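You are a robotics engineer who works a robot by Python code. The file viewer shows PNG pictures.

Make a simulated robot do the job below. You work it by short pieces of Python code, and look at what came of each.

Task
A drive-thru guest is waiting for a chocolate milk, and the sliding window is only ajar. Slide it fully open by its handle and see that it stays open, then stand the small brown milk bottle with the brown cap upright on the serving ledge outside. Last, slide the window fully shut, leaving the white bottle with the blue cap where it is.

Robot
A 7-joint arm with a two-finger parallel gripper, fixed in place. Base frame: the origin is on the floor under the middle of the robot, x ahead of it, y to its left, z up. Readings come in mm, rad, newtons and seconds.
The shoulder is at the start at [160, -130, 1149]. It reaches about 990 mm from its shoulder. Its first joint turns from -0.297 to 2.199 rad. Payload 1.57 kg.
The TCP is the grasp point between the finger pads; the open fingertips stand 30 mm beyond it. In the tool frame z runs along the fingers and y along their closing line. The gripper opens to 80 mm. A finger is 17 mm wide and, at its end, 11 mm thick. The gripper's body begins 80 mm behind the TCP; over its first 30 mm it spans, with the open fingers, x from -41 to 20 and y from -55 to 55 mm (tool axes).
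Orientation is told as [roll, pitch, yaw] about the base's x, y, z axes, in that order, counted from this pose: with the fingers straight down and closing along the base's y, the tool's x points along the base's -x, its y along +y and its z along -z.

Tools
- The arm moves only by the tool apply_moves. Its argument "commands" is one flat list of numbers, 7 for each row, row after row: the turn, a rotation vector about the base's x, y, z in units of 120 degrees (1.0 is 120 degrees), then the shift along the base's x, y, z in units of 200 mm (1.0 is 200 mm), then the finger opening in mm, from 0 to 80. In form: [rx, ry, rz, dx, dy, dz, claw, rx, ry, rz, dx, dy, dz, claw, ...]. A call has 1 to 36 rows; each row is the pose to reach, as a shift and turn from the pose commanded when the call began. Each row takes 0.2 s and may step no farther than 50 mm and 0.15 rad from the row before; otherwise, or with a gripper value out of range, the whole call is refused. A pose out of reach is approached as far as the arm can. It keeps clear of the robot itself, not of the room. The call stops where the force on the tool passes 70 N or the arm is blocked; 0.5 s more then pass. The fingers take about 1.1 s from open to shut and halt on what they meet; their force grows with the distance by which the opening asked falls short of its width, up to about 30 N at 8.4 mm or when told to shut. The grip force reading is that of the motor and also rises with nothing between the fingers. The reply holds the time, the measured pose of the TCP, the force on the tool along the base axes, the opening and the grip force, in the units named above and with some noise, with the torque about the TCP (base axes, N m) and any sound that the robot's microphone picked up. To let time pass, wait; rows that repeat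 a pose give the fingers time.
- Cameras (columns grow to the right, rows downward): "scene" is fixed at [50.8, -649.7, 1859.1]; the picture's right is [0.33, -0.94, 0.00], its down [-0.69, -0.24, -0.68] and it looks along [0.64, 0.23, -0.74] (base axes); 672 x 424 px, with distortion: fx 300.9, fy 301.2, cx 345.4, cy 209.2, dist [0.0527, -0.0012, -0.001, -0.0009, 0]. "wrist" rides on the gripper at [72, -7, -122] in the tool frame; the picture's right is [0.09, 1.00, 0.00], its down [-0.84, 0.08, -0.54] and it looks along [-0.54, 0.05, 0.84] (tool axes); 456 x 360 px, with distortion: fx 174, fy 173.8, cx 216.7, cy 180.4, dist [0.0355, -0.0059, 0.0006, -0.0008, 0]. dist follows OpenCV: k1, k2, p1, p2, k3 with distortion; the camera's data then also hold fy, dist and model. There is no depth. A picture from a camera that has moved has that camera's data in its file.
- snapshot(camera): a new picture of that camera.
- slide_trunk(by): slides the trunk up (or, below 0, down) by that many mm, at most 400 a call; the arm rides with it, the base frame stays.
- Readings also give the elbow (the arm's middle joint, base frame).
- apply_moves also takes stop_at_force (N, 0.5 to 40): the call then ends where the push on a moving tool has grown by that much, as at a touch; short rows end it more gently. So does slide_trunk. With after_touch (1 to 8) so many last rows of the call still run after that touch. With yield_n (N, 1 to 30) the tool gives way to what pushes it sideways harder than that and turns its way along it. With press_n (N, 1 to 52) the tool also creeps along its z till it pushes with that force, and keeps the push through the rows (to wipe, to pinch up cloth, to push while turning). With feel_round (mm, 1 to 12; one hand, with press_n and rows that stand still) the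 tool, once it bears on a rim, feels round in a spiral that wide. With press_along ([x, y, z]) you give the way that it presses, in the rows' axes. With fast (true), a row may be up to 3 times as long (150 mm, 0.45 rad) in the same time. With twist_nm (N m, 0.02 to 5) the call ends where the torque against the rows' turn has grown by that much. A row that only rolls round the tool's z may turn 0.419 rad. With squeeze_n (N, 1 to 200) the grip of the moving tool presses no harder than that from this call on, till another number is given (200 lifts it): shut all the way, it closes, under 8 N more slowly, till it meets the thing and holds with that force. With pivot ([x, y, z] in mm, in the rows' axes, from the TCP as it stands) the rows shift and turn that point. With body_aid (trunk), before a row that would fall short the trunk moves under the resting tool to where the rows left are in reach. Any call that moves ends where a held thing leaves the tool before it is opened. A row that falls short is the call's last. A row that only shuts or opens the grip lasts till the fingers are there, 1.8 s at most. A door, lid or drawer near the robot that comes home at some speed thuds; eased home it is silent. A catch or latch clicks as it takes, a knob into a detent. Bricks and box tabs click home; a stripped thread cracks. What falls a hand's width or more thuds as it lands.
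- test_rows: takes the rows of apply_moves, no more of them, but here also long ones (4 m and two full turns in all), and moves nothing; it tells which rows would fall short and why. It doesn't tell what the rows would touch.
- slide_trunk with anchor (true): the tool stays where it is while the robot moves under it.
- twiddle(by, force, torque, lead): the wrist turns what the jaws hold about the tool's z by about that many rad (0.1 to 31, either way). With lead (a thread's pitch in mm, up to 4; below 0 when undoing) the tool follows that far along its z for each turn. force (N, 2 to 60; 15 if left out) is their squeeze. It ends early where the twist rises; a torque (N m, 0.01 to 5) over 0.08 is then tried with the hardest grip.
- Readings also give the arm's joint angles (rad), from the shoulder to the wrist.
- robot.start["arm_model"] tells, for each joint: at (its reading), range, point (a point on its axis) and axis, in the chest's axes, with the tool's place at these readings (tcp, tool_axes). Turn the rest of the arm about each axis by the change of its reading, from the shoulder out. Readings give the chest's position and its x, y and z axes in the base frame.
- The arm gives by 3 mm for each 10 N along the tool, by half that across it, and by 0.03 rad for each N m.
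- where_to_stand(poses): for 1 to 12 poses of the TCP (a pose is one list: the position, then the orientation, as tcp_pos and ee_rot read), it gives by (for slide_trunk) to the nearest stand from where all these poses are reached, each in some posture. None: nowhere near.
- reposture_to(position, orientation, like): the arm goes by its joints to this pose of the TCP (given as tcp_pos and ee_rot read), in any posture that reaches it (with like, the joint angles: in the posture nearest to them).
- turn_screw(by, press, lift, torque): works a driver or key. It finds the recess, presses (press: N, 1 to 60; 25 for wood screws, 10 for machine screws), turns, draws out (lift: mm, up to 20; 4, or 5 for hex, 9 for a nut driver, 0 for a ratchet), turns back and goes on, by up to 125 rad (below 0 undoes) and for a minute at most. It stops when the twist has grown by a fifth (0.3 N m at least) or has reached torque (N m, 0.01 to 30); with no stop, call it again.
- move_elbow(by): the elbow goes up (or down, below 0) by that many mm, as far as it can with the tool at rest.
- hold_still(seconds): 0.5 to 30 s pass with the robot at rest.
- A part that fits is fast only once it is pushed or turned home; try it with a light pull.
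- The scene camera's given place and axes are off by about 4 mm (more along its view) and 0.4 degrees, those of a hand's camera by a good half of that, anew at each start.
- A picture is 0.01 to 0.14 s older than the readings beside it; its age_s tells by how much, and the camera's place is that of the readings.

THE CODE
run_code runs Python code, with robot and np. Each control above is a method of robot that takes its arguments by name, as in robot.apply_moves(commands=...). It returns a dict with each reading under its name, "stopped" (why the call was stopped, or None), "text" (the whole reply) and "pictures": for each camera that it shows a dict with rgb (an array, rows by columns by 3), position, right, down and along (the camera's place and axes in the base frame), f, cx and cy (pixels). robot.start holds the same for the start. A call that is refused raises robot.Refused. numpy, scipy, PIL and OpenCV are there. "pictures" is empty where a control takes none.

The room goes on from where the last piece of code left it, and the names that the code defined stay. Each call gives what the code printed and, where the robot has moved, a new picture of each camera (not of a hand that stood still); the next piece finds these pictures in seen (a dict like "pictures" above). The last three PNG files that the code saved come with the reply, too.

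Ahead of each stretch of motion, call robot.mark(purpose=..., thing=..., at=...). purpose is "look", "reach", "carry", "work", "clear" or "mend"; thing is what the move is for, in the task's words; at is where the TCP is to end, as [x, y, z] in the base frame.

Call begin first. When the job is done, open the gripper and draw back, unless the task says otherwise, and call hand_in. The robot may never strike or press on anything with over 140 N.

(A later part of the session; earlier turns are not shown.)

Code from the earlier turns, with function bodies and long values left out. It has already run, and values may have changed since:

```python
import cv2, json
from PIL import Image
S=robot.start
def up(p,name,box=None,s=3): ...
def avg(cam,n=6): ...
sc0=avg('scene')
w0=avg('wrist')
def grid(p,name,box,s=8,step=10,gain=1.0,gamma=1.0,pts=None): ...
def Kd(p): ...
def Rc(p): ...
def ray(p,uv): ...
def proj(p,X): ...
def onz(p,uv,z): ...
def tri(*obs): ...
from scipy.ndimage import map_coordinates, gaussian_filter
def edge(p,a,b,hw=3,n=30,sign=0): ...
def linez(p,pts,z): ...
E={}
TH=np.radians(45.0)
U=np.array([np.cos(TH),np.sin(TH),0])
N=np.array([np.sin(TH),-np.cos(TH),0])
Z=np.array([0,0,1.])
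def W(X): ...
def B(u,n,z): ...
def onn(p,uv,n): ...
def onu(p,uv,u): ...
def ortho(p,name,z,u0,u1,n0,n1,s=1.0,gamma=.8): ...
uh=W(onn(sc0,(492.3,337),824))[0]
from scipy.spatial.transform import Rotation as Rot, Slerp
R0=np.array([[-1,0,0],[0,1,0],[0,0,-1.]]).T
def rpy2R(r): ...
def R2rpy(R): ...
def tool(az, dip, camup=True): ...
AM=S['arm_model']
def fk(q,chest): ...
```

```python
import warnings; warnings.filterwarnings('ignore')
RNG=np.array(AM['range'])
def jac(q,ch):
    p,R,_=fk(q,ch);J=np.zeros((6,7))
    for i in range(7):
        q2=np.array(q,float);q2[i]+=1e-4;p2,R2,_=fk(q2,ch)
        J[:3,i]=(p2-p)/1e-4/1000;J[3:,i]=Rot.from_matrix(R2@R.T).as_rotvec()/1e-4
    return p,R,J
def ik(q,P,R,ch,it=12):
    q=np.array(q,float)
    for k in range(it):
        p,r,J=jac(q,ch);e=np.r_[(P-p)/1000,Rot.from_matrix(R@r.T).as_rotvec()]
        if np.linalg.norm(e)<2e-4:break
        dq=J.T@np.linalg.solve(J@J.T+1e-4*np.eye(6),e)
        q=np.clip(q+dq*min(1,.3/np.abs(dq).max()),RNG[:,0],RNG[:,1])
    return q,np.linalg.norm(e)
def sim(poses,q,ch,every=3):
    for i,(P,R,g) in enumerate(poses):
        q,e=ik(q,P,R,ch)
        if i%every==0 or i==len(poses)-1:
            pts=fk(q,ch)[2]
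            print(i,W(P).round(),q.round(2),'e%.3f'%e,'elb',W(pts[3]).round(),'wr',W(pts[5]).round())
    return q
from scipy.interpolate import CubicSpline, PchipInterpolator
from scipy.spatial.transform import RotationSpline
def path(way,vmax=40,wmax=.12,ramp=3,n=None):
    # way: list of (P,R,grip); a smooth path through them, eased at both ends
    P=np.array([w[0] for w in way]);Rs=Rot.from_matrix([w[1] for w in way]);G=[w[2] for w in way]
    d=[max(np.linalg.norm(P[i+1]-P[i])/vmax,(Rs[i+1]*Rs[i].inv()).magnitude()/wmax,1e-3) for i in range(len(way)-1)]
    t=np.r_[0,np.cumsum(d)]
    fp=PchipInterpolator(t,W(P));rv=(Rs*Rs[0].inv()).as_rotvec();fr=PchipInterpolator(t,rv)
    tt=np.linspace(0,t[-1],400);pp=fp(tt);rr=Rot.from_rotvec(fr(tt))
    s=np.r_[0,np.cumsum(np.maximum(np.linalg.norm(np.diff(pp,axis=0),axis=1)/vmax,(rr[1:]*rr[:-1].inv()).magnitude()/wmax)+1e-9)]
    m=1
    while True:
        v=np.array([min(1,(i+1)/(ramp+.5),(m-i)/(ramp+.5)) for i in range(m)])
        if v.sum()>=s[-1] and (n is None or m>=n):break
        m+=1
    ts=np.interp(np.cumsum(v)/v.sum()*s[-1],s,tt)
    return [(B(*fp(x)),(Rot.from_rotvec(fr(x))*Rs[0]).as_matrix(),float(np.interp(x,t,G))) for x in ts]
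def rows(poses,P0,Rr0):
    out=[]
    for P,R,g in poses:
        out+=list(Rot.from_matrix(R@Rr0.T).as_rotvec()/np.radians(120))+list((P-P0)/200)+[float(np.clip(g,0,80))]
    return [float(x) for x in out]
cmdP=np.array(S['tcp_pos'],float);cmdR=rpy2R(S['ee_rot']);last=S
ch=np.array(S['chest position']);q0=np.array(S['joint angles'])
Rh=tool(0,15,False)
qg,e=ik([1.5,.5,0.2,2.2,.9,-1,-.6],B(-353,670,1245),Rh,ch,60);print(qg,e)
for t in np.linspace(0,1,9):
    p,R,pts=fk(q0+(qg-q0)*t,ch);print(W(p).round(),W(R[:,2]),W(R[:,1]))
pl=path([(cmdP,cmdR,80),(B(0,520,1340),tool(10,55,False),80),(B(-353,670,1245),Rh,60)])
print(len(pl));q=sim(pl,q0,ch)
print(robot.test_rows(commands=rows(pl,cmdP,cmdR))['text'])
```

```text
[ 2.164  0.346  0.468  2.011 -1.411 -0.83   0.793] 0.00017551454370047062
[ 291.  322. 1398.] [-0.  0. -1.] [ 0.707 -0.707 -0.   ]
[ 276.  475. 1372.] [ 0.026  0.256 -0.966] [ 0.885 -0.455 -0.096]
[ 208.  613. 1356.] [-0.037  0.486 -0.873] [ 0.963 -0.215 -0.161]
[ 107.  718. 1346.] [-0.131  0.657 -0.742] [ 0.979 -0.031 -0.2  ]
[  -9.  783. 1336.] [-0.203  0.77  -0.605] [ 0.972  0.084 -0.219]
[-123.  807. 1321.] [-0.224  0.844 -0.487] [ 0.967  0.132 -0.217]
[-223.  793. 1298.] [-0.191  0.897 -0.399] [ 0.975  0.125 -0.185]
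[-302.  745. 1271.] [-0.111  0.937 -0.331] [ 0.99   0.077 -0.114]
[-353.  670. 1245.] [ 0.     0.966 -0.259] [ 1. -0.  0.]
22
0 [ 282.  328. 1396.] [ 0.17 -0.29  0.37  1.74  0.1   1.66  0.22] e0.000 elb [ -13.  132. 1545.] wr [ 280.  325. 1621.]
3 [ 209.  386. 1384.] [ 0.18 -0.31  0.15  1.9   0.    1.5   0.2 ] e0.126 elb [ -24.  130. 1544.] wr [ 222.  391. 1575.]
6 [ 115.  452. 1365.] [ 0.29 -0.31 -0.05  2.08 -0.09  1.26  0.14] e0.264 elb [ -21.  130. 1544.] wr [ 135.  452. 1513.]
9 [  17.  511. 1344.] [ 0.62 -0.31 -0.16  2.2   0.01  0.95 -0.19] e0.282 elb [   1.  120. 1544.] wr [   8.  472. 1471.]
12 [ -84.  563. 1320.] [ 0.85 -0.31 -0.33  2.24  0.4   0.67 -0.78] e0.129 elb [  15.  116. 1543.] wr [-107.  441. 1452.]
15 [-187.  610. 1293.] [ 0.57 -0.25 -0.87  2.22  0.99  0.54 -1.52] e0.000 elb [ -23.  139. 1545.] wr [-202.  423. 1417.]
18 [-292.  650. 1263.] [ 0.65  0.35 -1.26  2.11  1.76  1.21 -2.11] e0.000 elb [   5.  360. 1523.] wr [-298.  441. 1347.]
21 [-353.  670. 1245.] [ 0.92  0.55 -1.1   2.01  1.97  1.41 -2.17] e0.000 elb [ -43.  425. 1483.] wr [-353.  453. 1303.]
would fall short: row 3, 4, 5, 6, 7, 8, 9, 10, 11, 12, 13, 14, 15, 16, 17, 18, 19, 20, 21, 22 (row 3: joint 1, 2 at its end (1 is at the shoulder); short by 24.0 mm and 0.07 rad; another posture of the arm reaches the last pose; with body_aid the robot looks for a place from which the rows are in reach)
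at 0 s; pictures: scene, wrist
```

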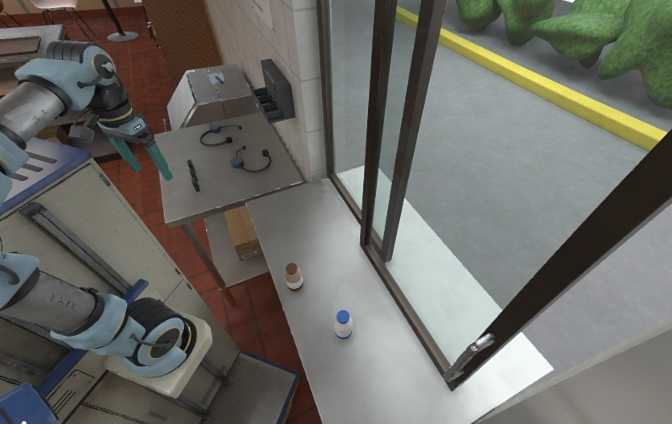

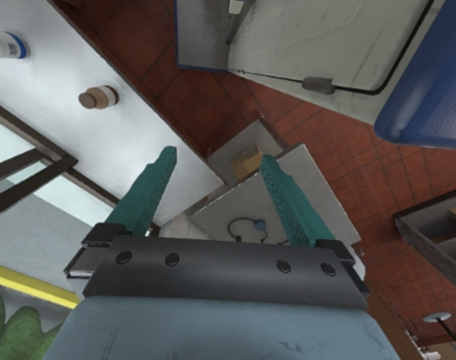

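```python
from scipy.optimize import least_squares
def ik3(q,P,R,ch,q3):
    def f(x):
        p,r,_=fk(x,ch); return np.r_[(P-p)/300,Rot.from_matrix(R@r.T).as_rotvec(),.05*(x[2]-q3)]
    s=least_squares(f,np.clip(q,RNG[:,0]+1e-3,RNG[:,1]-1e-3),bounds=(RNG[:,0],RNG[:,1]))
    return s.x,np.linalg.norm(s.fun[:6])
for dip in (10,25):
  for q3 in (0.2,0,-.3,-.7):
    q=np.array([1.6,.4,0,2.1,-1,-1,.6]);print('dip',dip,'q3',q3)
    for u,n in ((-425,779),(-353,690),(-353,779),(-150,779),(55,779),(55,720)):
        q,e=ik3(q,B(u,n,1220),tool(0,dip,False),ch,q3);print('  ',u,n,q.round(2),round(e,3),W(fk(q,ch)[2][3]).round())
```

```text
dip 10 q3 0.2
   -425 779 [ 1.83  0.63  0.2   1.63 -1.32 -0.86  0.82] 0.0 [-206.  347. 1452.]
   -353 690 [ 1.91  0.41  0.2   2.02 -1.22 -0.98  0.64] 0.0 [-152.  297. 1503.]
   -353 779 [ 1.76  0.52  0.2   1.83 -1.15 -0.85  0.67] 0.0 [-166.  344. 1480.]
   -150 779 [ 1.42  0.29  0.2   2.23 -0.59 -0.82  0.29] 0.0 [ -61.  332. 1524.]
   55 779 [ 0.87  0.22  0.2   2.34  0.16 -0.82 -0.13] 0.0 [  19.  329. 1534.]
   55 720 [ 0.86  0.1   0.2   2.51  0.16 -0.87 -0.1 ] 0.0 [  23.  284. 1546.]
dip 10 q3 0
   -425 779 [ 1.69  0.62 -0.    1.63 -1.26 -0.95  0.85] 0.0 [-188.  370. 1453.]
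   -353 690 [ 1.74  0.4   0.    2.02 -1.2  -1.05  0.67] 0.0 [-138.  317. 1504.]
   -353 779 [ 1.6   0.51  0.    1.83 -1.12 -0.92  0.71] 0.0 [-147.  364. 1481.]
   -150 779 [ 1.24  0.28  0.    2.23 -0.61 -0.85  0.35] 0.0 [ -44.  340. 1525.]
   55 779 [ 0.69  0.21  0.    2.34  0.13 -0.81 -0.07] 0.0 [  33.  328. 1535.]
   55 720 [ 0.67  0.1   0.    2.51  0.15 -0.86 -0.08] 0.0 [  31.  283. 1546.]
dip 10 q3 -0.3
   -425 779 [ 1.48  0.64 -0.3   1.63 -1.17 -1.08  0.91] 0.0 [-161.  406. 1450.]
   -353 690 [ 1.5   0.42 -0.3   2.02 -1.16 -1.15  0.71] 0.0 [-117.  348. 1502.]
   -353 779 [ 1.37  0.53 -0.3   1.83 -1.08 -1.04  0.78] 0.0 [-119.  395. 1478.]
   -150 779 [ 0.98  0.29 -0.3   2.23 -0.64 -0.9   0.44] 0.0 [ -18.  353. 1524.]
   55 779 [ 0.42  0.22 -0.3   2.34  0.09 -0.8   0.02] 0.0 [  56.  326. 1534.]
   55 720 [ 0.39  0.1  -0.3   2.51  0.13 -0.86 -0.03] 0.0 [  42.  282. 1546.]
dip 10 q3 -0.7
   -425 779 [ 1.22  0.73 -0.7   1.63 -1.04 -1.26  1.01] 0.0 [-124.  459. 1429.]
   -353 690 [ 1.19  0.5  -0.7   2.02 -1.1  -1.31  0.79] 0.0 [ -86.  397. 1489.]
   -353 779 [ 1.09  0.61 -0.7   1.83 -0.99 -1.21  0.89] 0.0 [ -78.  443. 1461.]
   -150 779 [ 0.64  0.35 -0.7   2.23 -0.67 -0.98  0.57] 0.0 [  22.  375. 1517.]
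   55 779 [ 0.06  0.27 -0.7   2.34  0.01 -0.8   0.17] 0.0 [  92.  324. 1530.]
   55 720 [ 0.01  0.13 -0.7   2.51  0.09 -0.85  0.04] 0.0 [  60.  280. 1545.]
dip 25 q3 0.2
   -425 779 [ 1.8   0.59  0.2   1.53 -1.76 -0.7   1.25] 0.0 [-191.  347. 1463.]
   -353 690 [ 1.88  0.34  0.2   1.94 -1.57 -0.75  1.  ] 0.0 [-127.  291. 1515.]
   -353 779 [ 1.73  0.47  0.2   1.74 -1.58 -0.63  1.1 ] 0.0 [-148.  338. 1491.]
   -150 779 [ 1.4   0.22  0.2   2.12 -0.94 -0.45  0.66] 0.0 [ -43.  311. 1534.]
   55 779 [ 0.88  0.14  0.2   2.23  0.29 -0.37 -0.25] 0.0 [  20.  299. 1543.]
   55 720 [ 0.88  0.01  0.2   2.39  0.25 -0.4  -0.19] 0.0 [  26.  247. 1551.]
dip 25 q3 0
   -425 779 [ 1.67  0.58 -0.    1.53 -1.67 -0.78  1.23] 0.0 [-173.  367. 1465.]
   -353 690 [ 1.71  0.34  0.    1.94 -1.53 -0.81  1.  ] 0.0 [-115.  308. 1516.]
   -353 779 [ 1.58  0.46  0.    1.74 -1.53 -0.7   1.11] 0.0 [-130.  356. 1493.]
   -150 779 [ 1.22  0.21  0.    2.12 -0.96 -0.48  0.71] 0.0 [ -30.  317. 1535.]
   55 779 [ 0.7   0.14  0.    2.23  0.23 -0.37 -0.18] 0.0 [  30.  298. 1543.]
   55 720 [ 0.68  0.01  0.    2.39  0.25 -0.4  -0.19] 0.0 [  26.  247. 1551.]
dip 25 q3 -0.3
   -425 779 [ 1.46  0.6  -0.3   1.53 -1.54 -0.9   1.23] 0.0 [-148.  399. 1461.]
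   -353 690 [ 1.47  0.35 -0.3   1.94 -1.48 -0.91  1.01] 0.0 [ -96.  333. 1514.]
   -353 779 [ 1.35  0.48 -0.3   1.74 -1.45 -0.82  1.12] 0.0 [-105.  383. 1490.]
   -150 779 [ 0.95  0.22 -0.3   2.12 -1.   -0.54  0.79] 0.0 [ -11.  326. 1534.]
   55 779 [ 0.42  0.14 -0.3   2.23  0.13 -0.36 -0.06] 0.0 [  45.  297. 1543.]
   55 720 [ 0.38  0.01 -0.3   2.39  0.25 -0.4  -0.18] 0.0 [  27.  247. 1551.]
dip 25 q3 -0.7
   -425 779 [ 1.21  0.68 -0.7   1.53 -1.38 -1.09  1.25] 0.0 [-115.  446. 1444.]
   -353 690 [ 1.15  0.41 -0.7   1.94 -1.41 -1.05  1.03] 0.0 [ -70.  374. 1506.]
   -353 779 [ 1.07  0.55 -0.7   1.74 -1.34 -0.99  1.16] 0.0 [ -69.  426. 1476.]
   -150 779 [ 0.61  0.27 -0.7   2.12 -1.04 -0.63  0.88] 0.0 [  21.  343. 1530.]
   55 779 [ 0.05  0.17 -0.7   2.23 -0.03 -0.35  0.15] 0.0 [  69.  296. 1541.]
   55 720 [-0.02  0.01 -0.7   2.39  0.24 -0.4  -0.17] 0.0 [  28.  247. 1551.]
at 0 s; pictures: none, as the robot has not moved
```

```python
Rh=tool(0,10,False)
qg,e=ik3([1.74,.4,0,2.02,-1.2,-1.05,.67],B(-353,680,1225),Rh,ch,0)
def jpath(qs,ts,g0,g1,ch,vmax=42,wmax=.125,ramp=3,P0=None,Rr0=None):
    f=PchipInterpolator(ts,np.array(qs));tt=np.linspace(0,1,300)
    F=[fk(f(t),ch) for t in tt];pp=np.array([x[0] for x in F]);rr=Rot.from_matrix([x[1] for x in F])
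    s=np.r_[0,np.cumsum(np.maximum(np.linalg.norm(np.diff(pp,axis=0),axis=1)/vmax,(rr[1:]*rr[:-1].inv()).magnitude()/wmax)+1e-9)]
    m=1
    while True:
        v=np.array([min(1,(i+1)/(ramp+.5),(m-i)/(ramp+.5)) for i in range(m)])
        if v.sum()>=s[-1]:break
        m+=1
    T=np.interp(np.cumsum(v)/v.sum()*s[-1],s,tt)
    return [(fk(f(t),ch)[0],Rot.from_matrix(fk(f(t),ch)[1]).as_matrix(),g0+(g1-g0)*t) for t in T]
qm=np.array([.85,-.2,.2,2.2,-.15,.4,.2])
pl=jpath([q0,qm,qg],[0,.5,1],80,50,ch)
print(len(pl))
for P,R,g in pl[::2]: print(W(P).round(),W(R[:,2]),W(R[:,1]))
q=sim(pl,q0,ch,2)
print(robot.test_rows(commands=rows(pl,cmdP,cmdR))['text'])
ext=[(B(-353,779,1215),Rh,50),(B(60,779,1215),Rh,0),(B(60,720,1215),Rh,50)]
print(robot.test_rows(commands=rows(pl+ext,cmdP,cmdR))['text'])
```

```text
25
[ 291.  331. 1391.] [ 0.01   0.006 -1.   ] [ 0.722 -0.691  0.003]
[ 286.  377. 1353.] [ 0.055  0.047 -0.997] [ 0.794 -0.608  0.015]
[ 262.  443. 1309.] [ 0.095  0.143 -0.985] [ 0.877 -0.481  0.015]
[ 223.  508. 1275.] [ 0.106  0.274 -0.956] [ 0.937 -0.35   0.004]
[ 171.  570. 1258.] [ 0.087  0.429 -0.899] [ 0.975 -0.223 -0.012]
[ 110.  626. 1261.] [ 0.04   0.591 -0.806] [ 0.994 -0.107 -0.029]
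[  45.  673. 1282.] [-0.03   0.736 -0.676] [ 0.999 -0.005 -0.049]
[ -28.  709. 1298.] [-0.115  0.833 -0.541] [ 0.993  0.087 -0.078]
[-107.  732. 1305.] [-0.185  0.892 -0.413] [ 0.982  0.155 -0.105]
[-189.  742. 1298.] [-0.208  0.931 -0.301] [ 0.977  0.18  -0.119]
[-268.  733. 1275.] [-0.16   0.962 -0.223] [ 0.985  0.14  -0.1  ]
[-330.  701. 1241.] [-0.057  0.981 -0.184] [ 0.998  0.051 -0.04 ]
[-353.  680. 1225.] [-0.     0.985 -0.174] [ 1. -0. -0.]
0 [ 291.  331. 1391.] [ 0.17 -0.27  0.38  1.74  0.1   1.64  0.22] e0.000 elb [  -8.  139. 1547.] wr [ 289.  330. 1616.]
2 [ 286.  377. 1353.] [ 0.22 -0.26  0.33  1.84  0.08  1.47  0.23] e0.000 elb [  -5.  141. 1548.] wr [ 273.  366. 1578.]
4 [ 262.  443. 1309.] [ 0.29 -0.25  0.25  1.97  0.04  1.24  0.23] e0.000 elb [   0.  145. 1548.] wr [ 241.  411. 1530.]
6 [ 223.  508. 1275.] [ 0.37 -0.24  0.18  2.08 -0.03  1.01  0.25] e0.000 elb [   5.  150. 1549.] wr [ 199.  446. 1491.]
8 [ 171.  570. 1258.] [ 0.46 -0.22  0.11  2.15 -0.11  0.77  0.27] e0.000 elb [   9.  156. 1550.] wr [ 151.  473. 1460.]
10 [ 110.  626. 1261.] [ 0.56 -0.21  0.04  2.19 -0.21  0.54  0.3 ] e0.000 elb [  13.  162. 1551.] wr [ 101.  493. 1442.]
12 [  45.  673. 1282.] [ 0.68 -0.19 -0.01  2.2  -0.34  0.32  0.35] e0.000 elb [  18.  170. 1552.] wr [  52.  508. 1434.]
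14 [ -28.  709. 1298.] [ 0.89 -0.14  0.02  2.2  -0.52  0.1   0.46] e0.000 elb [  24.  189. 1553.] wr [  -2.  521. 1420.]
16 [-107.  732. 1305.] [ 1.39 -0.07  0.33  2.19 -0.52 -0.15  0.39] e0.000 elb [  26.  221. 1553.] wr [ -66.  532. 1398.]
18 [-189.  742. 1298.] [ 1.48  0.05  0.24  2.17 -0.62 -0.4   0.37] e0.000 elb [  -8.  255. 1549.] wr [-143.  533. 1366.]
20 [-268.  733. 1275.] [ 1.62  0.19  0.16  2.13 -0.86 -0.66  0.48] e0.000 elb [ -57.  286. 1538.] wr [-232.  516. 1325.]
22 [-330.  701. 1241.] [ 1.77  0.32  0.11  2.07 -1.11 -0.92  0.61] e0.000 elb [-113.  301. 1518.] wr [-317.  481. 1283.]
24 [-353.  680. 1225.] [ 1.83  0.39  0.08  2.04 -1.23 -1.03  0.67] e0.000 elb [-139.  302. 1507.] wr [-353.  458. 1264.]
every row is in reach
every row is in reach
at 0 s; pictures: scene, wrist
```

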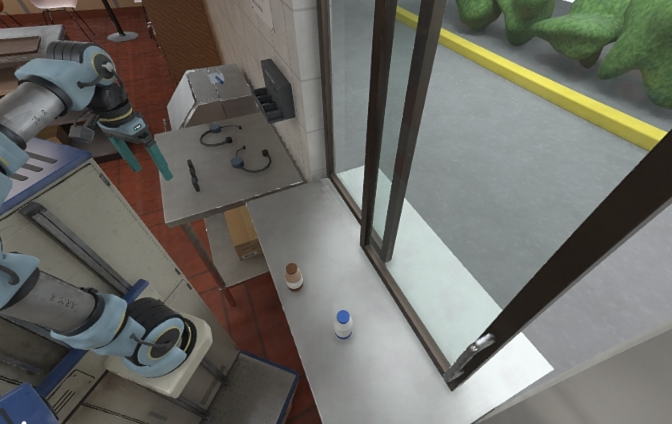

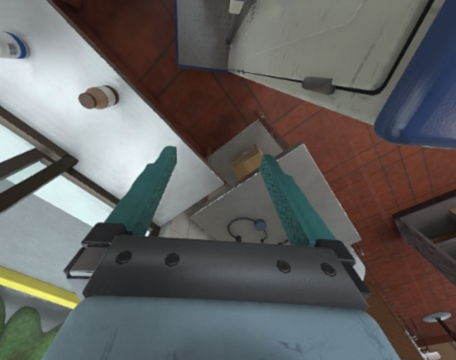

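```python
way=[(cmdP,cmdR,80),(B(200,505,1325),pl[6][1],74),(B(50,630,1285),pl[12][1],66),(B(-140,680,1255),tool(-6,22,False),58),(B(-353,685,1225),Rh,50)]
p1=path(way,vmax=42,wmax=.125)
print(len(p1));q=sim(p1,q0,ch,2)
print(robot.test_rows(commands=rows(p1+ext,cmdP,cmdR))['text'])
```

```text
23
0 [ 288.  332. 1393.] [ 0.17 -0.27  0.37  1.73  0.1   1.66  0.22] e0.000 elb [  -8.  138. 1547.] wr [ 287.  330. 1618.]
2 [ 269.  384. 1372.] [ 0.23 -0.28  0.3   1.81  0.06  1.53  0.2 ] e0.000 elb [  -8.  136. 1547.] wr [ 260.  371. 1596.]
4 [ 234.  454. 1344.] [ 0.31 -0.28  0.2   1.91  0.02  1.33  0.19] e0.000 elb [  -6.  135. 1546.] wr [ 216.  417. 1565.]
6 [ 189.  519. 1320.] [ 0.39 -0.29  0.1   2.01 -0.03  1.09  0.18] e0.000 elb [  -4.  132. 1546.] wr [ 164.  449. 1533.]
8 [ 137.  573. 1304.] [ 0.49 -0.3   0.06  2.12 -0.14  0.81  0.24] e0.000 elb [  -1.  125. 1545.] wr [ 122.  459. 1498.]
10 [  77.  616. 1291.] [ 0.62 -0.31  0.04  2.24 -0.29  0.49  0.35] e0.000 elb [   9.  122. 1545.] wr [  79.  463. 1455.]
12 [   2.  649. 1276.] [ 0.75 -0.27 -0.05  2.35 -0.4   0.13  0.37] e0.000 elb [  18.  136. 1548.] wr [  15.  467. 1409.]
14 [ -77.  672. 1264.] [ 0.67 -0.18 -0.36  2.39 -0.5  -0.19  0.34] e0.000 elb [   4.  170. 1552.] wr [ -56.  473. 1367.]
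16 [-159.  681. 1252.] [ 0.55 -0.04 -0.75  2.37 -0.84 -0.52  0.59] e0.000 elb [  -2.  222. 1553.] wr [-138.  471. 1332.]
18 [-241.  684. 1240.] [ 0.72  0.21 -0.91  2.28 -1.03 -0.95  0.76] e0.000 elb [  -2.  317. 1537.] wr [-226.  467. 1301.]
20 [-318.  685. 1230.] [ 0.95  0.45 -0.91  2.12 -1.07 -1.28  0.83] e0.000 elb [ -41.  396. 1501.] wr [-312.  464. 1275.]
22 [-353.  685. 1225.] [ 1.06  0.55 -0.89  2.03 -1.07 -1.39  0.85] e0.000 elb [ -69.  419. 1480.] wr [-353.  463. 1264.]
every row is in reach
at 0 s; pictures: scene, wrist
```

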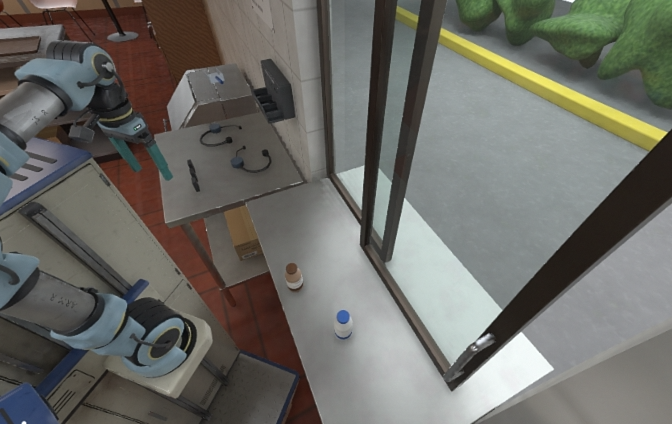

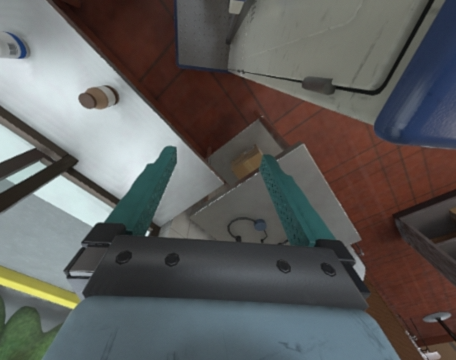

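```python
def rep(r):
    print('stopped:',r['stopped']);print(r['text'])
    R=rpy2R(r['ee_rot'])
    print('tcp W',W(r['tcp_pos']).round(1),'F W',W(r['contact_force']).round(1),'M W',W(r['moment']),'z',W(R[:,2]),'y',W(R[:,1]))
def go(poses,**kw):
    global cmdP,cmdR,last
    r=robot.apply_moves(commands=rows(poses,cmdP,cmdR),**kw);last=r
    if r['stopped'] is None and 'yield_n' not in kw and 'press_n' not in kw: cmdP,cmdR=poses[-1][0].copy(),poses[-1][1].copy()
    else: cmdP,cmdR=np.array(r['tcp_pos'],float),rpy2R(r['ee_rot'])
    rep(r);return r
way=[(cmdP,cmdR,80),(B(205,520,1315),pl[6][1],74),(B(50,650,1275),pl[12][1],66),(B(-140,685,1248),tool(-6,24,False),58),(B(-353,690,1225),Rh,50)]
p1=path(way,vmax=42,wmax=.125)
t=robot.test_rows(commands=rows(p1+ext,cmdP,cmdR))['text'];print(t)
if t.startswith('every'):
    robot.mark(purpose='reach',thing='sliding window handle',at=list(B(-353,779,1215)))
    r=go(p1)
```

```text
every row is in reach
stopped: None
time: 5.9
tcp_pos: [239.4, -736.9, 1224.7]
ee_rot: [0.002, -1.395, -0.789]
contact_force: [-0.2, 0.0, -0.6]
moment: [0.0, -0.01, -0.03]
grip_width: 51.6
gripper_force: 0.0
joint angles: [1.1, 0.518, -0.81, 2.023, -1.084, -1.347, 0.831]
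elbow: [233.7, -340.5, 1486.0]
joints allow a turn about the tool's z of: [2.269, -4.363]
trunk travel left (down, up): [-724.0, 66.0]
chest position: [160.4, -1.3, 1147.4]
chest axes: [[1.0, -0.0001, -0.0002], [0.0001, 1.0, 0.0004], [0.0002, -0.0004, 1.0]]
tcp W [-351.8  690.3 1224.7] F W [-0.1 -0.1 -0.6] M W [-0.007  0.007 -0.03 ] z [-0.002  0.985 -0.175] y [1.    0.002 0.   ]
at 6 s; pictures: scene, wrist
```

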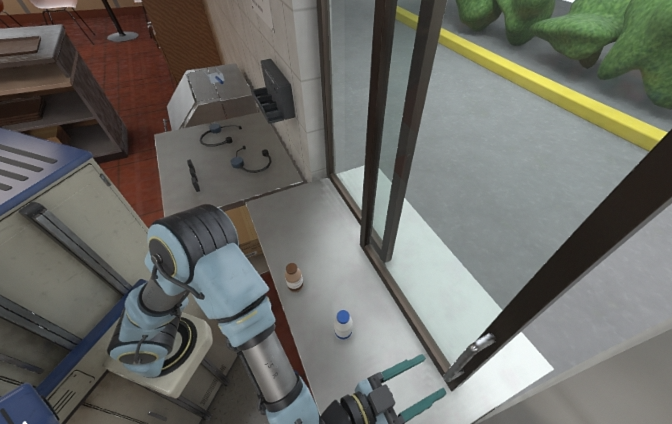

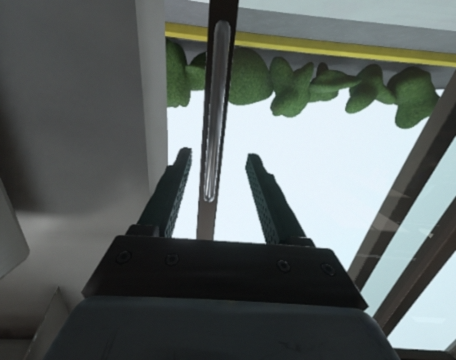

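```python
w1=avg('wrist');sc1=avg('scene')
print(W(w1['position']))
pts=proj(w1,[B(-353,779,z) for z in (1100,1150,1200,1250,1293)]+[B(u,824,z) for u in (-368,-336,-440) for z in (1100,1200,1300)])
grid(w1,'a.png',(0,0,456,360),s=3,step=20,gamma=.6)
grid(w1,'b.png',(110,0,290,240),s=5,gamma=.6,pts=pts)
P=np.array(last['tcp_pos']);R=rpy2R(last['ee_rot'])
grid(sc1,'c.png',(370,320,560,424),s=7,gamma=.7,pts=proj(sc1,[P+R@[0,s*31,30] for s in (-1,1)]))
```

```text
[-359.635  557.483 1174.3  ]
at 6 s; pictures: a.png, b.png, c.png
```

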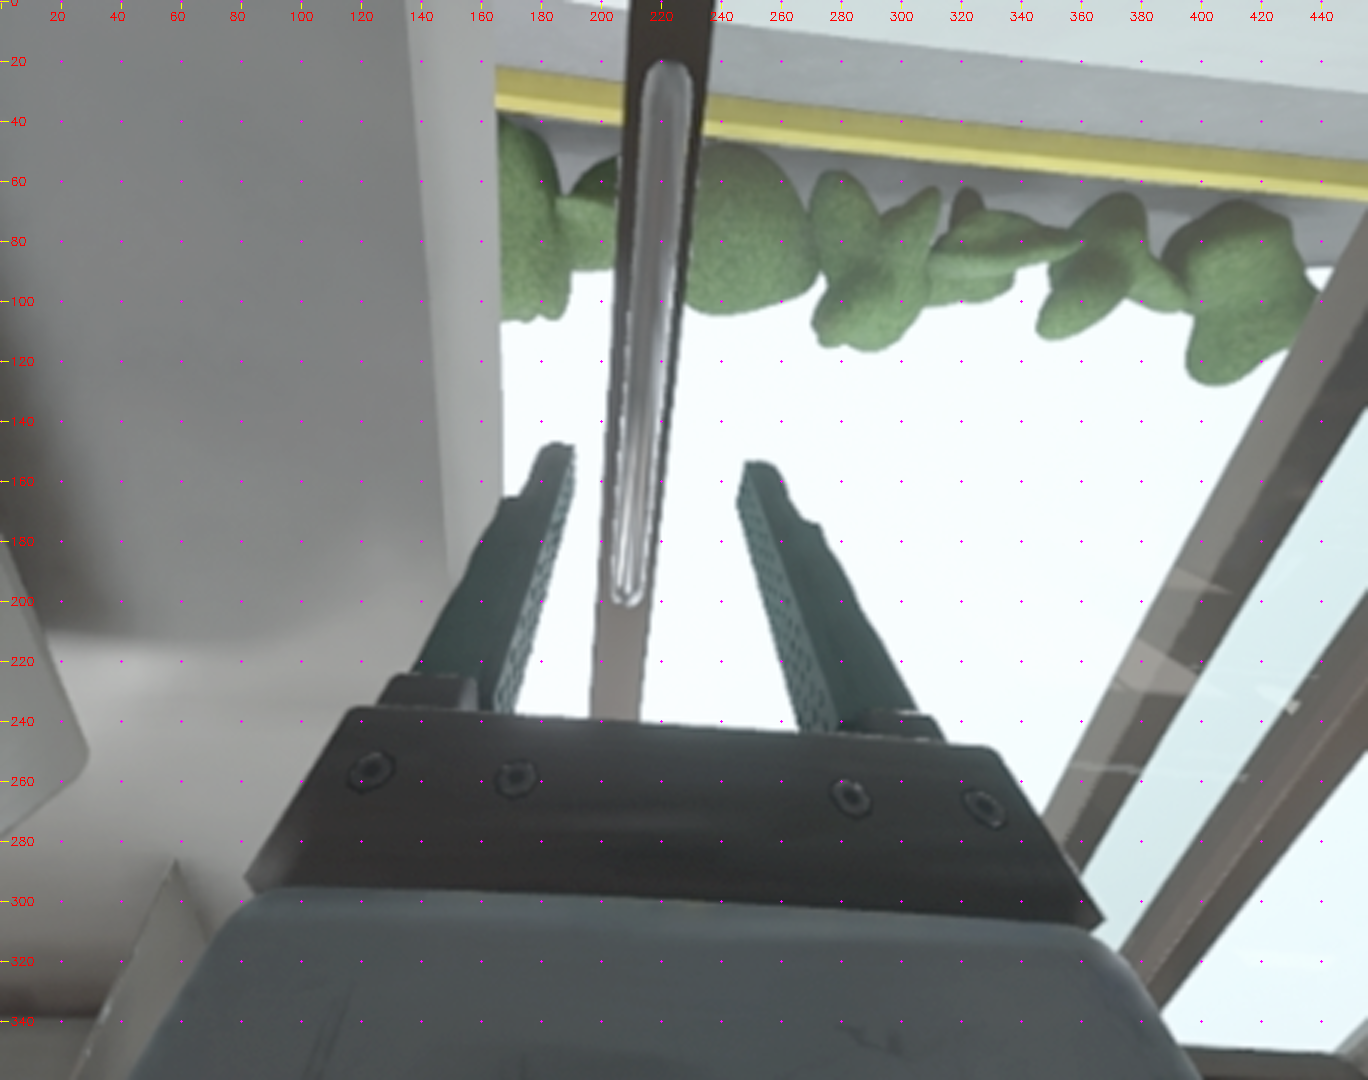

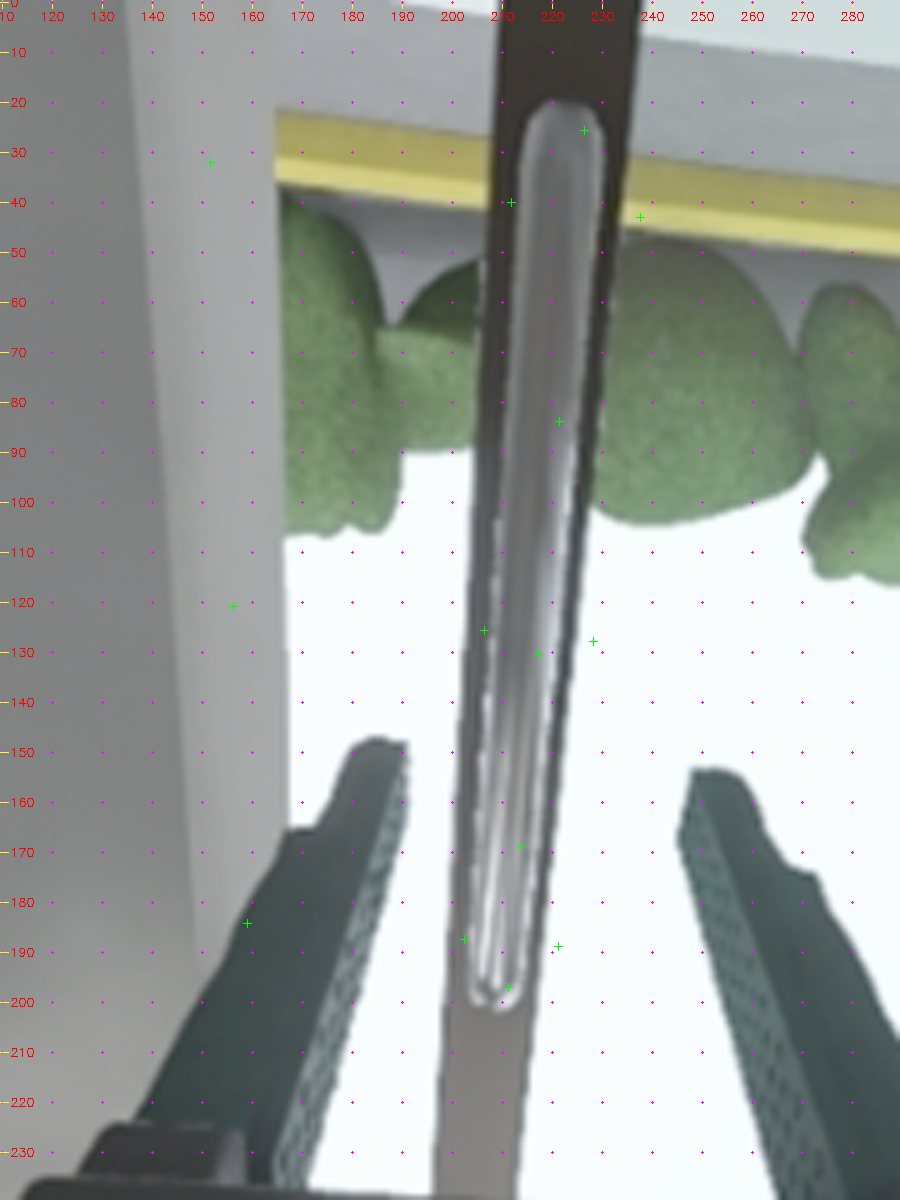

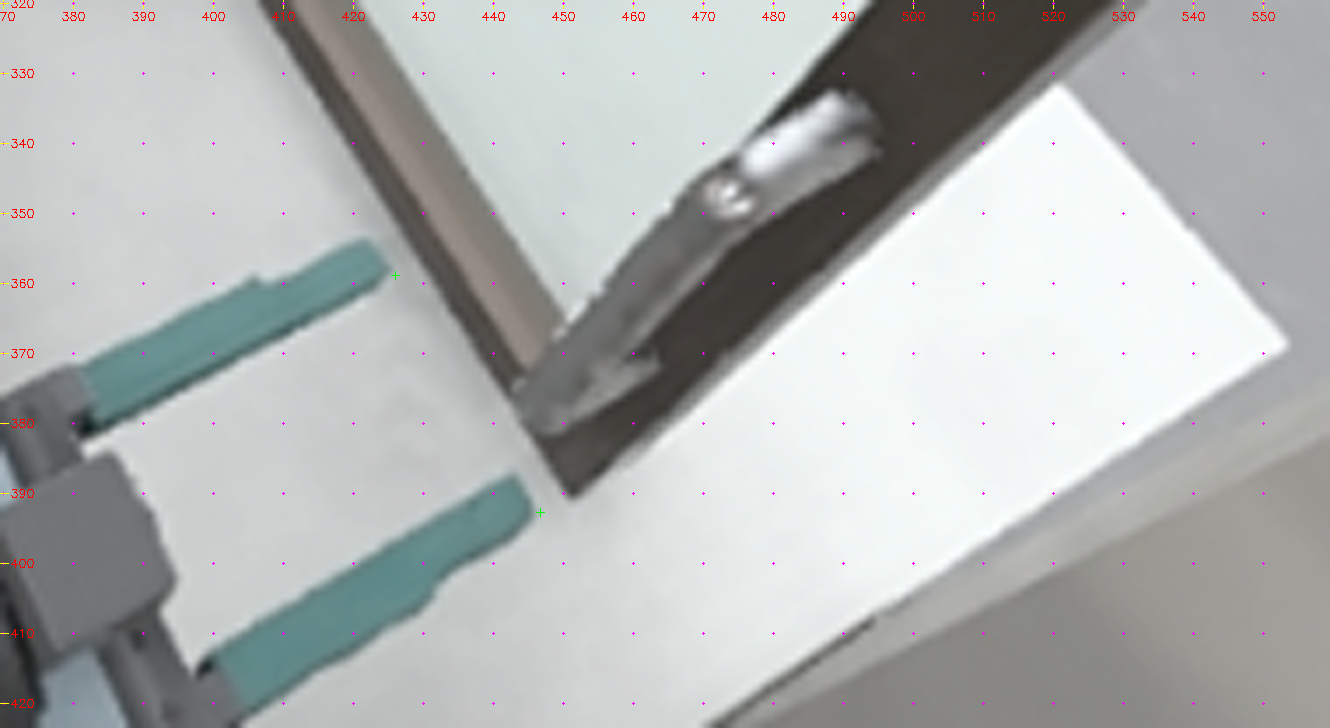

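```python
robot.mark(purpose='reach',thing='sliding window handle',at=list(B(-358.5,774,1212)))
p=path([(cmdP,cmdR,50),(B(-358.5,774,1212),Rh,50)],vmax=25,ramp=2)
p+=[(p[-1][0],Rh,0)]
r=go(p)
```

```text
stopped: None
time: 8.4
tcp_pos: [295.5, -802.4, 1211.8]
ee_rot: [0.008, -1.395, -0.789]
contact_force: [1.4, 2.4, 0.2]
moment: [0.09, 0.03, 0.01]
grip_width: 15.7
gripper_force: 30.5
joint angles: [1.077, 0.644, -0.733, 1.833, -0.981, -1.244, 0.899]
elbow: [263.1, -377.6, 1451.7]
joints allow a turn about the tool's z of: [2.269, -5.236]
trunk travel left (down, up): [-724.0, 66.0]
chest position: [160.5, -1.2, 1147.4]
chest axes: [[1.0, 0.0, -0.0003], [0.0, 1.0, 0.0004], [0.0003, -0.0004, 1.0]]
tcp W [-358.4  776.3 1211.8] F W [ 2.7 -0.7  0.2] M W [0.085 0.042 0.01 ] z [ 0.004  0.985 -0.175] y [ 1.    -0.004  0.001]
at 8 s; pictures: scene, wrist
```

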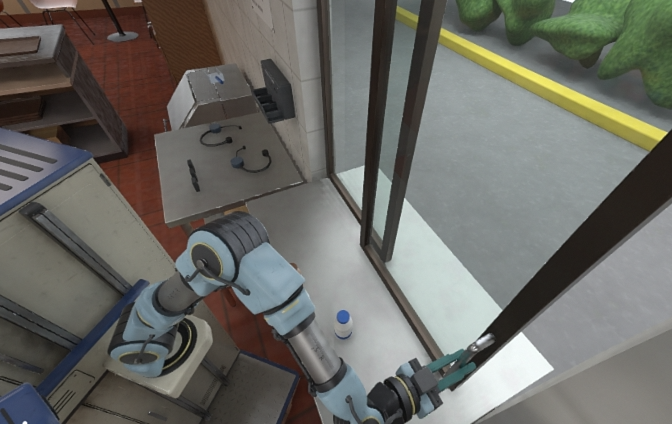

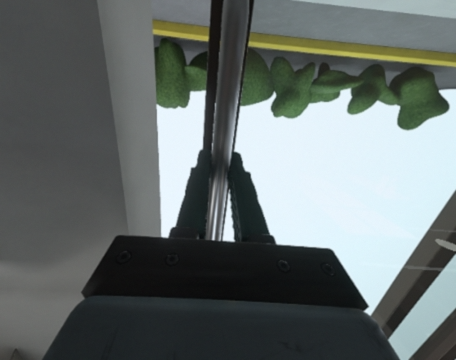

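```python
w2=avg('wrist',3);sc2=avg('scene',3)
robot.mark(purpose='work',thing='sliding window handle',at=list(B(40,775,1212)))
p=path([(cmdP,cmdR,0),(B(-95,775,1212),Rh,0)],vmax=20,ramp=4)
r=go(p)
```

```text
stopped: None
time: 12.2
tcp_pos: [478.6, -616.8, 1210.4]
ee_rot: [0.001, -1.388, -0.798]
contact_force: [-2.1, -2.7, -5.3]
moment: [0.05, 0.11, -0.28]
grip_width: 15.7
gripper_force: 30.0
joint angles: [0.489, 0.316, -0.702, 2.307, -0.499, -0.929, 0.461]
elbow: [286.4, -221.8, 1524.3]
joints allow a turn about the tool's z of: [2.793, -5.236]
trunk travel left (down, up): [-724.0, 66.0]
chest position: [160.5, -1.4, 1147.6]
chest axes: [[1.0, 0.0, -0.0004], [0.0, 1.0, 0.0005], [0.0004, -0.0005, 1.0]]
tcp W [ -97.7  774.6 1210.4] F W [-3.4  0.4 -5.3] M W [ 0.113 -0.042 -0.28 ] z [-0.011  0.983 -0.182] y [1.    0.012 0.   ]
at 12 s; pictures: scene, wrist
```

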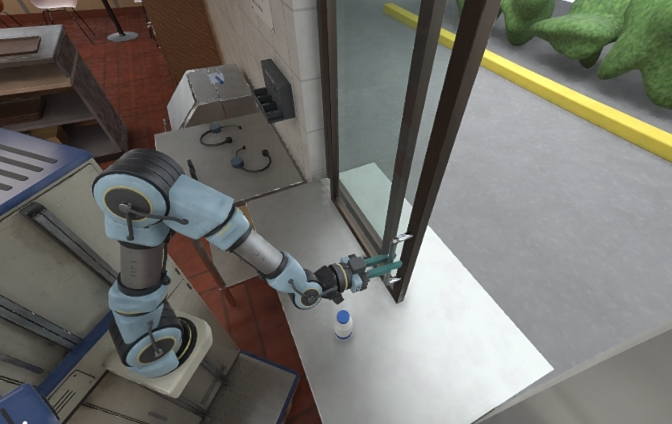

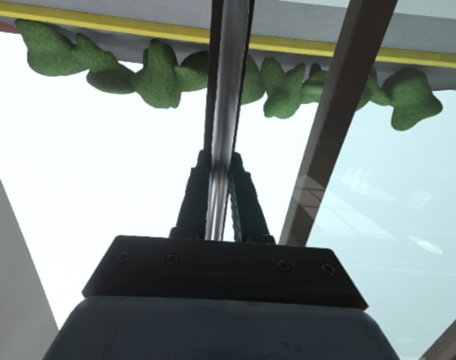

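```python
w3=seen['wrist'];sc3=seen['scene']
p=[(B(u,775,1212),Rh,0) for u in np.linspace(-95,70,18)[1:]]
r=go(p,stop_at_force=18)
```

```text
stopped: stopped in row 11: the force on the tool changed by as much as was asked; the commanded pose now lies on the row's line, as far along as the tool got
time: 16.9
tcp_pos: [542.9, -554.1, 1211.7]
ee_rot: [0.005, -1.39, -0.806]
contact_force: [-2.1, -2.9, 0.2]
moment: [-0.15, -0.23, -0.03]
grip_width: 15.7
gripper_force: 30.1
joint angles: [0.279, 0.269, -0.646, 2.36, -0.178, -0.85, 0.258]
elbow: [286.8, -185.9, 1530.9]
joints allow a turn about the tool's z of: [2.967, -4.014]
trunk travel left (down, up): [-724.0, 66.0]
chest position: [160.5, -1.0, 1147.6]
chest axes: [[1.0, 0.0002, -0.0003], [-0.0002, 1.0, 0.0003], [0.0003, -0.0003, 1.0]]
stopped in row 11: the force on the tool changed by as much as was asked; the commanded pose now lies on the row's line, as far along as the tool got
tcp W [  -7.9  775.7 1211.7] F W [-3.5  0.6  0.2] M W [-0.269  0.057 -0.03 ] z [-0.015  0.984 -0.18 ] y [1.    0.016 0.001]
at 17 s; pictures: scene, wrist
```

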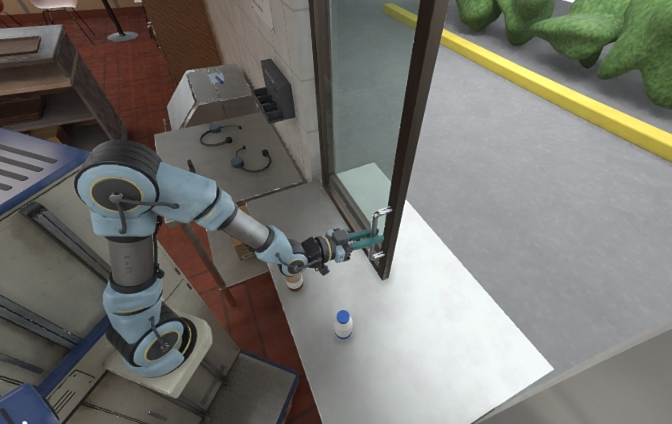

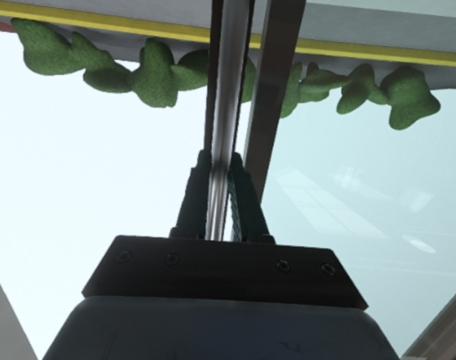

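```python
w4=avg('wrist',4);sc4=avg('scene',4)
grid(sc4,'a.png',(290,140,440,300),s=7,gamma=.7)
grid(w4,'b.png',(0,0,456,360),s=3,step=20,gamma=.6)
grid(w2,'c.png',(0,0,456,360),s=3,step=20,gamma=.6)
print(robot.snapshot(camera='wrist')['text'])
```

```text
taken
at 17 s; pictures: a.png, b.png, c.png
```

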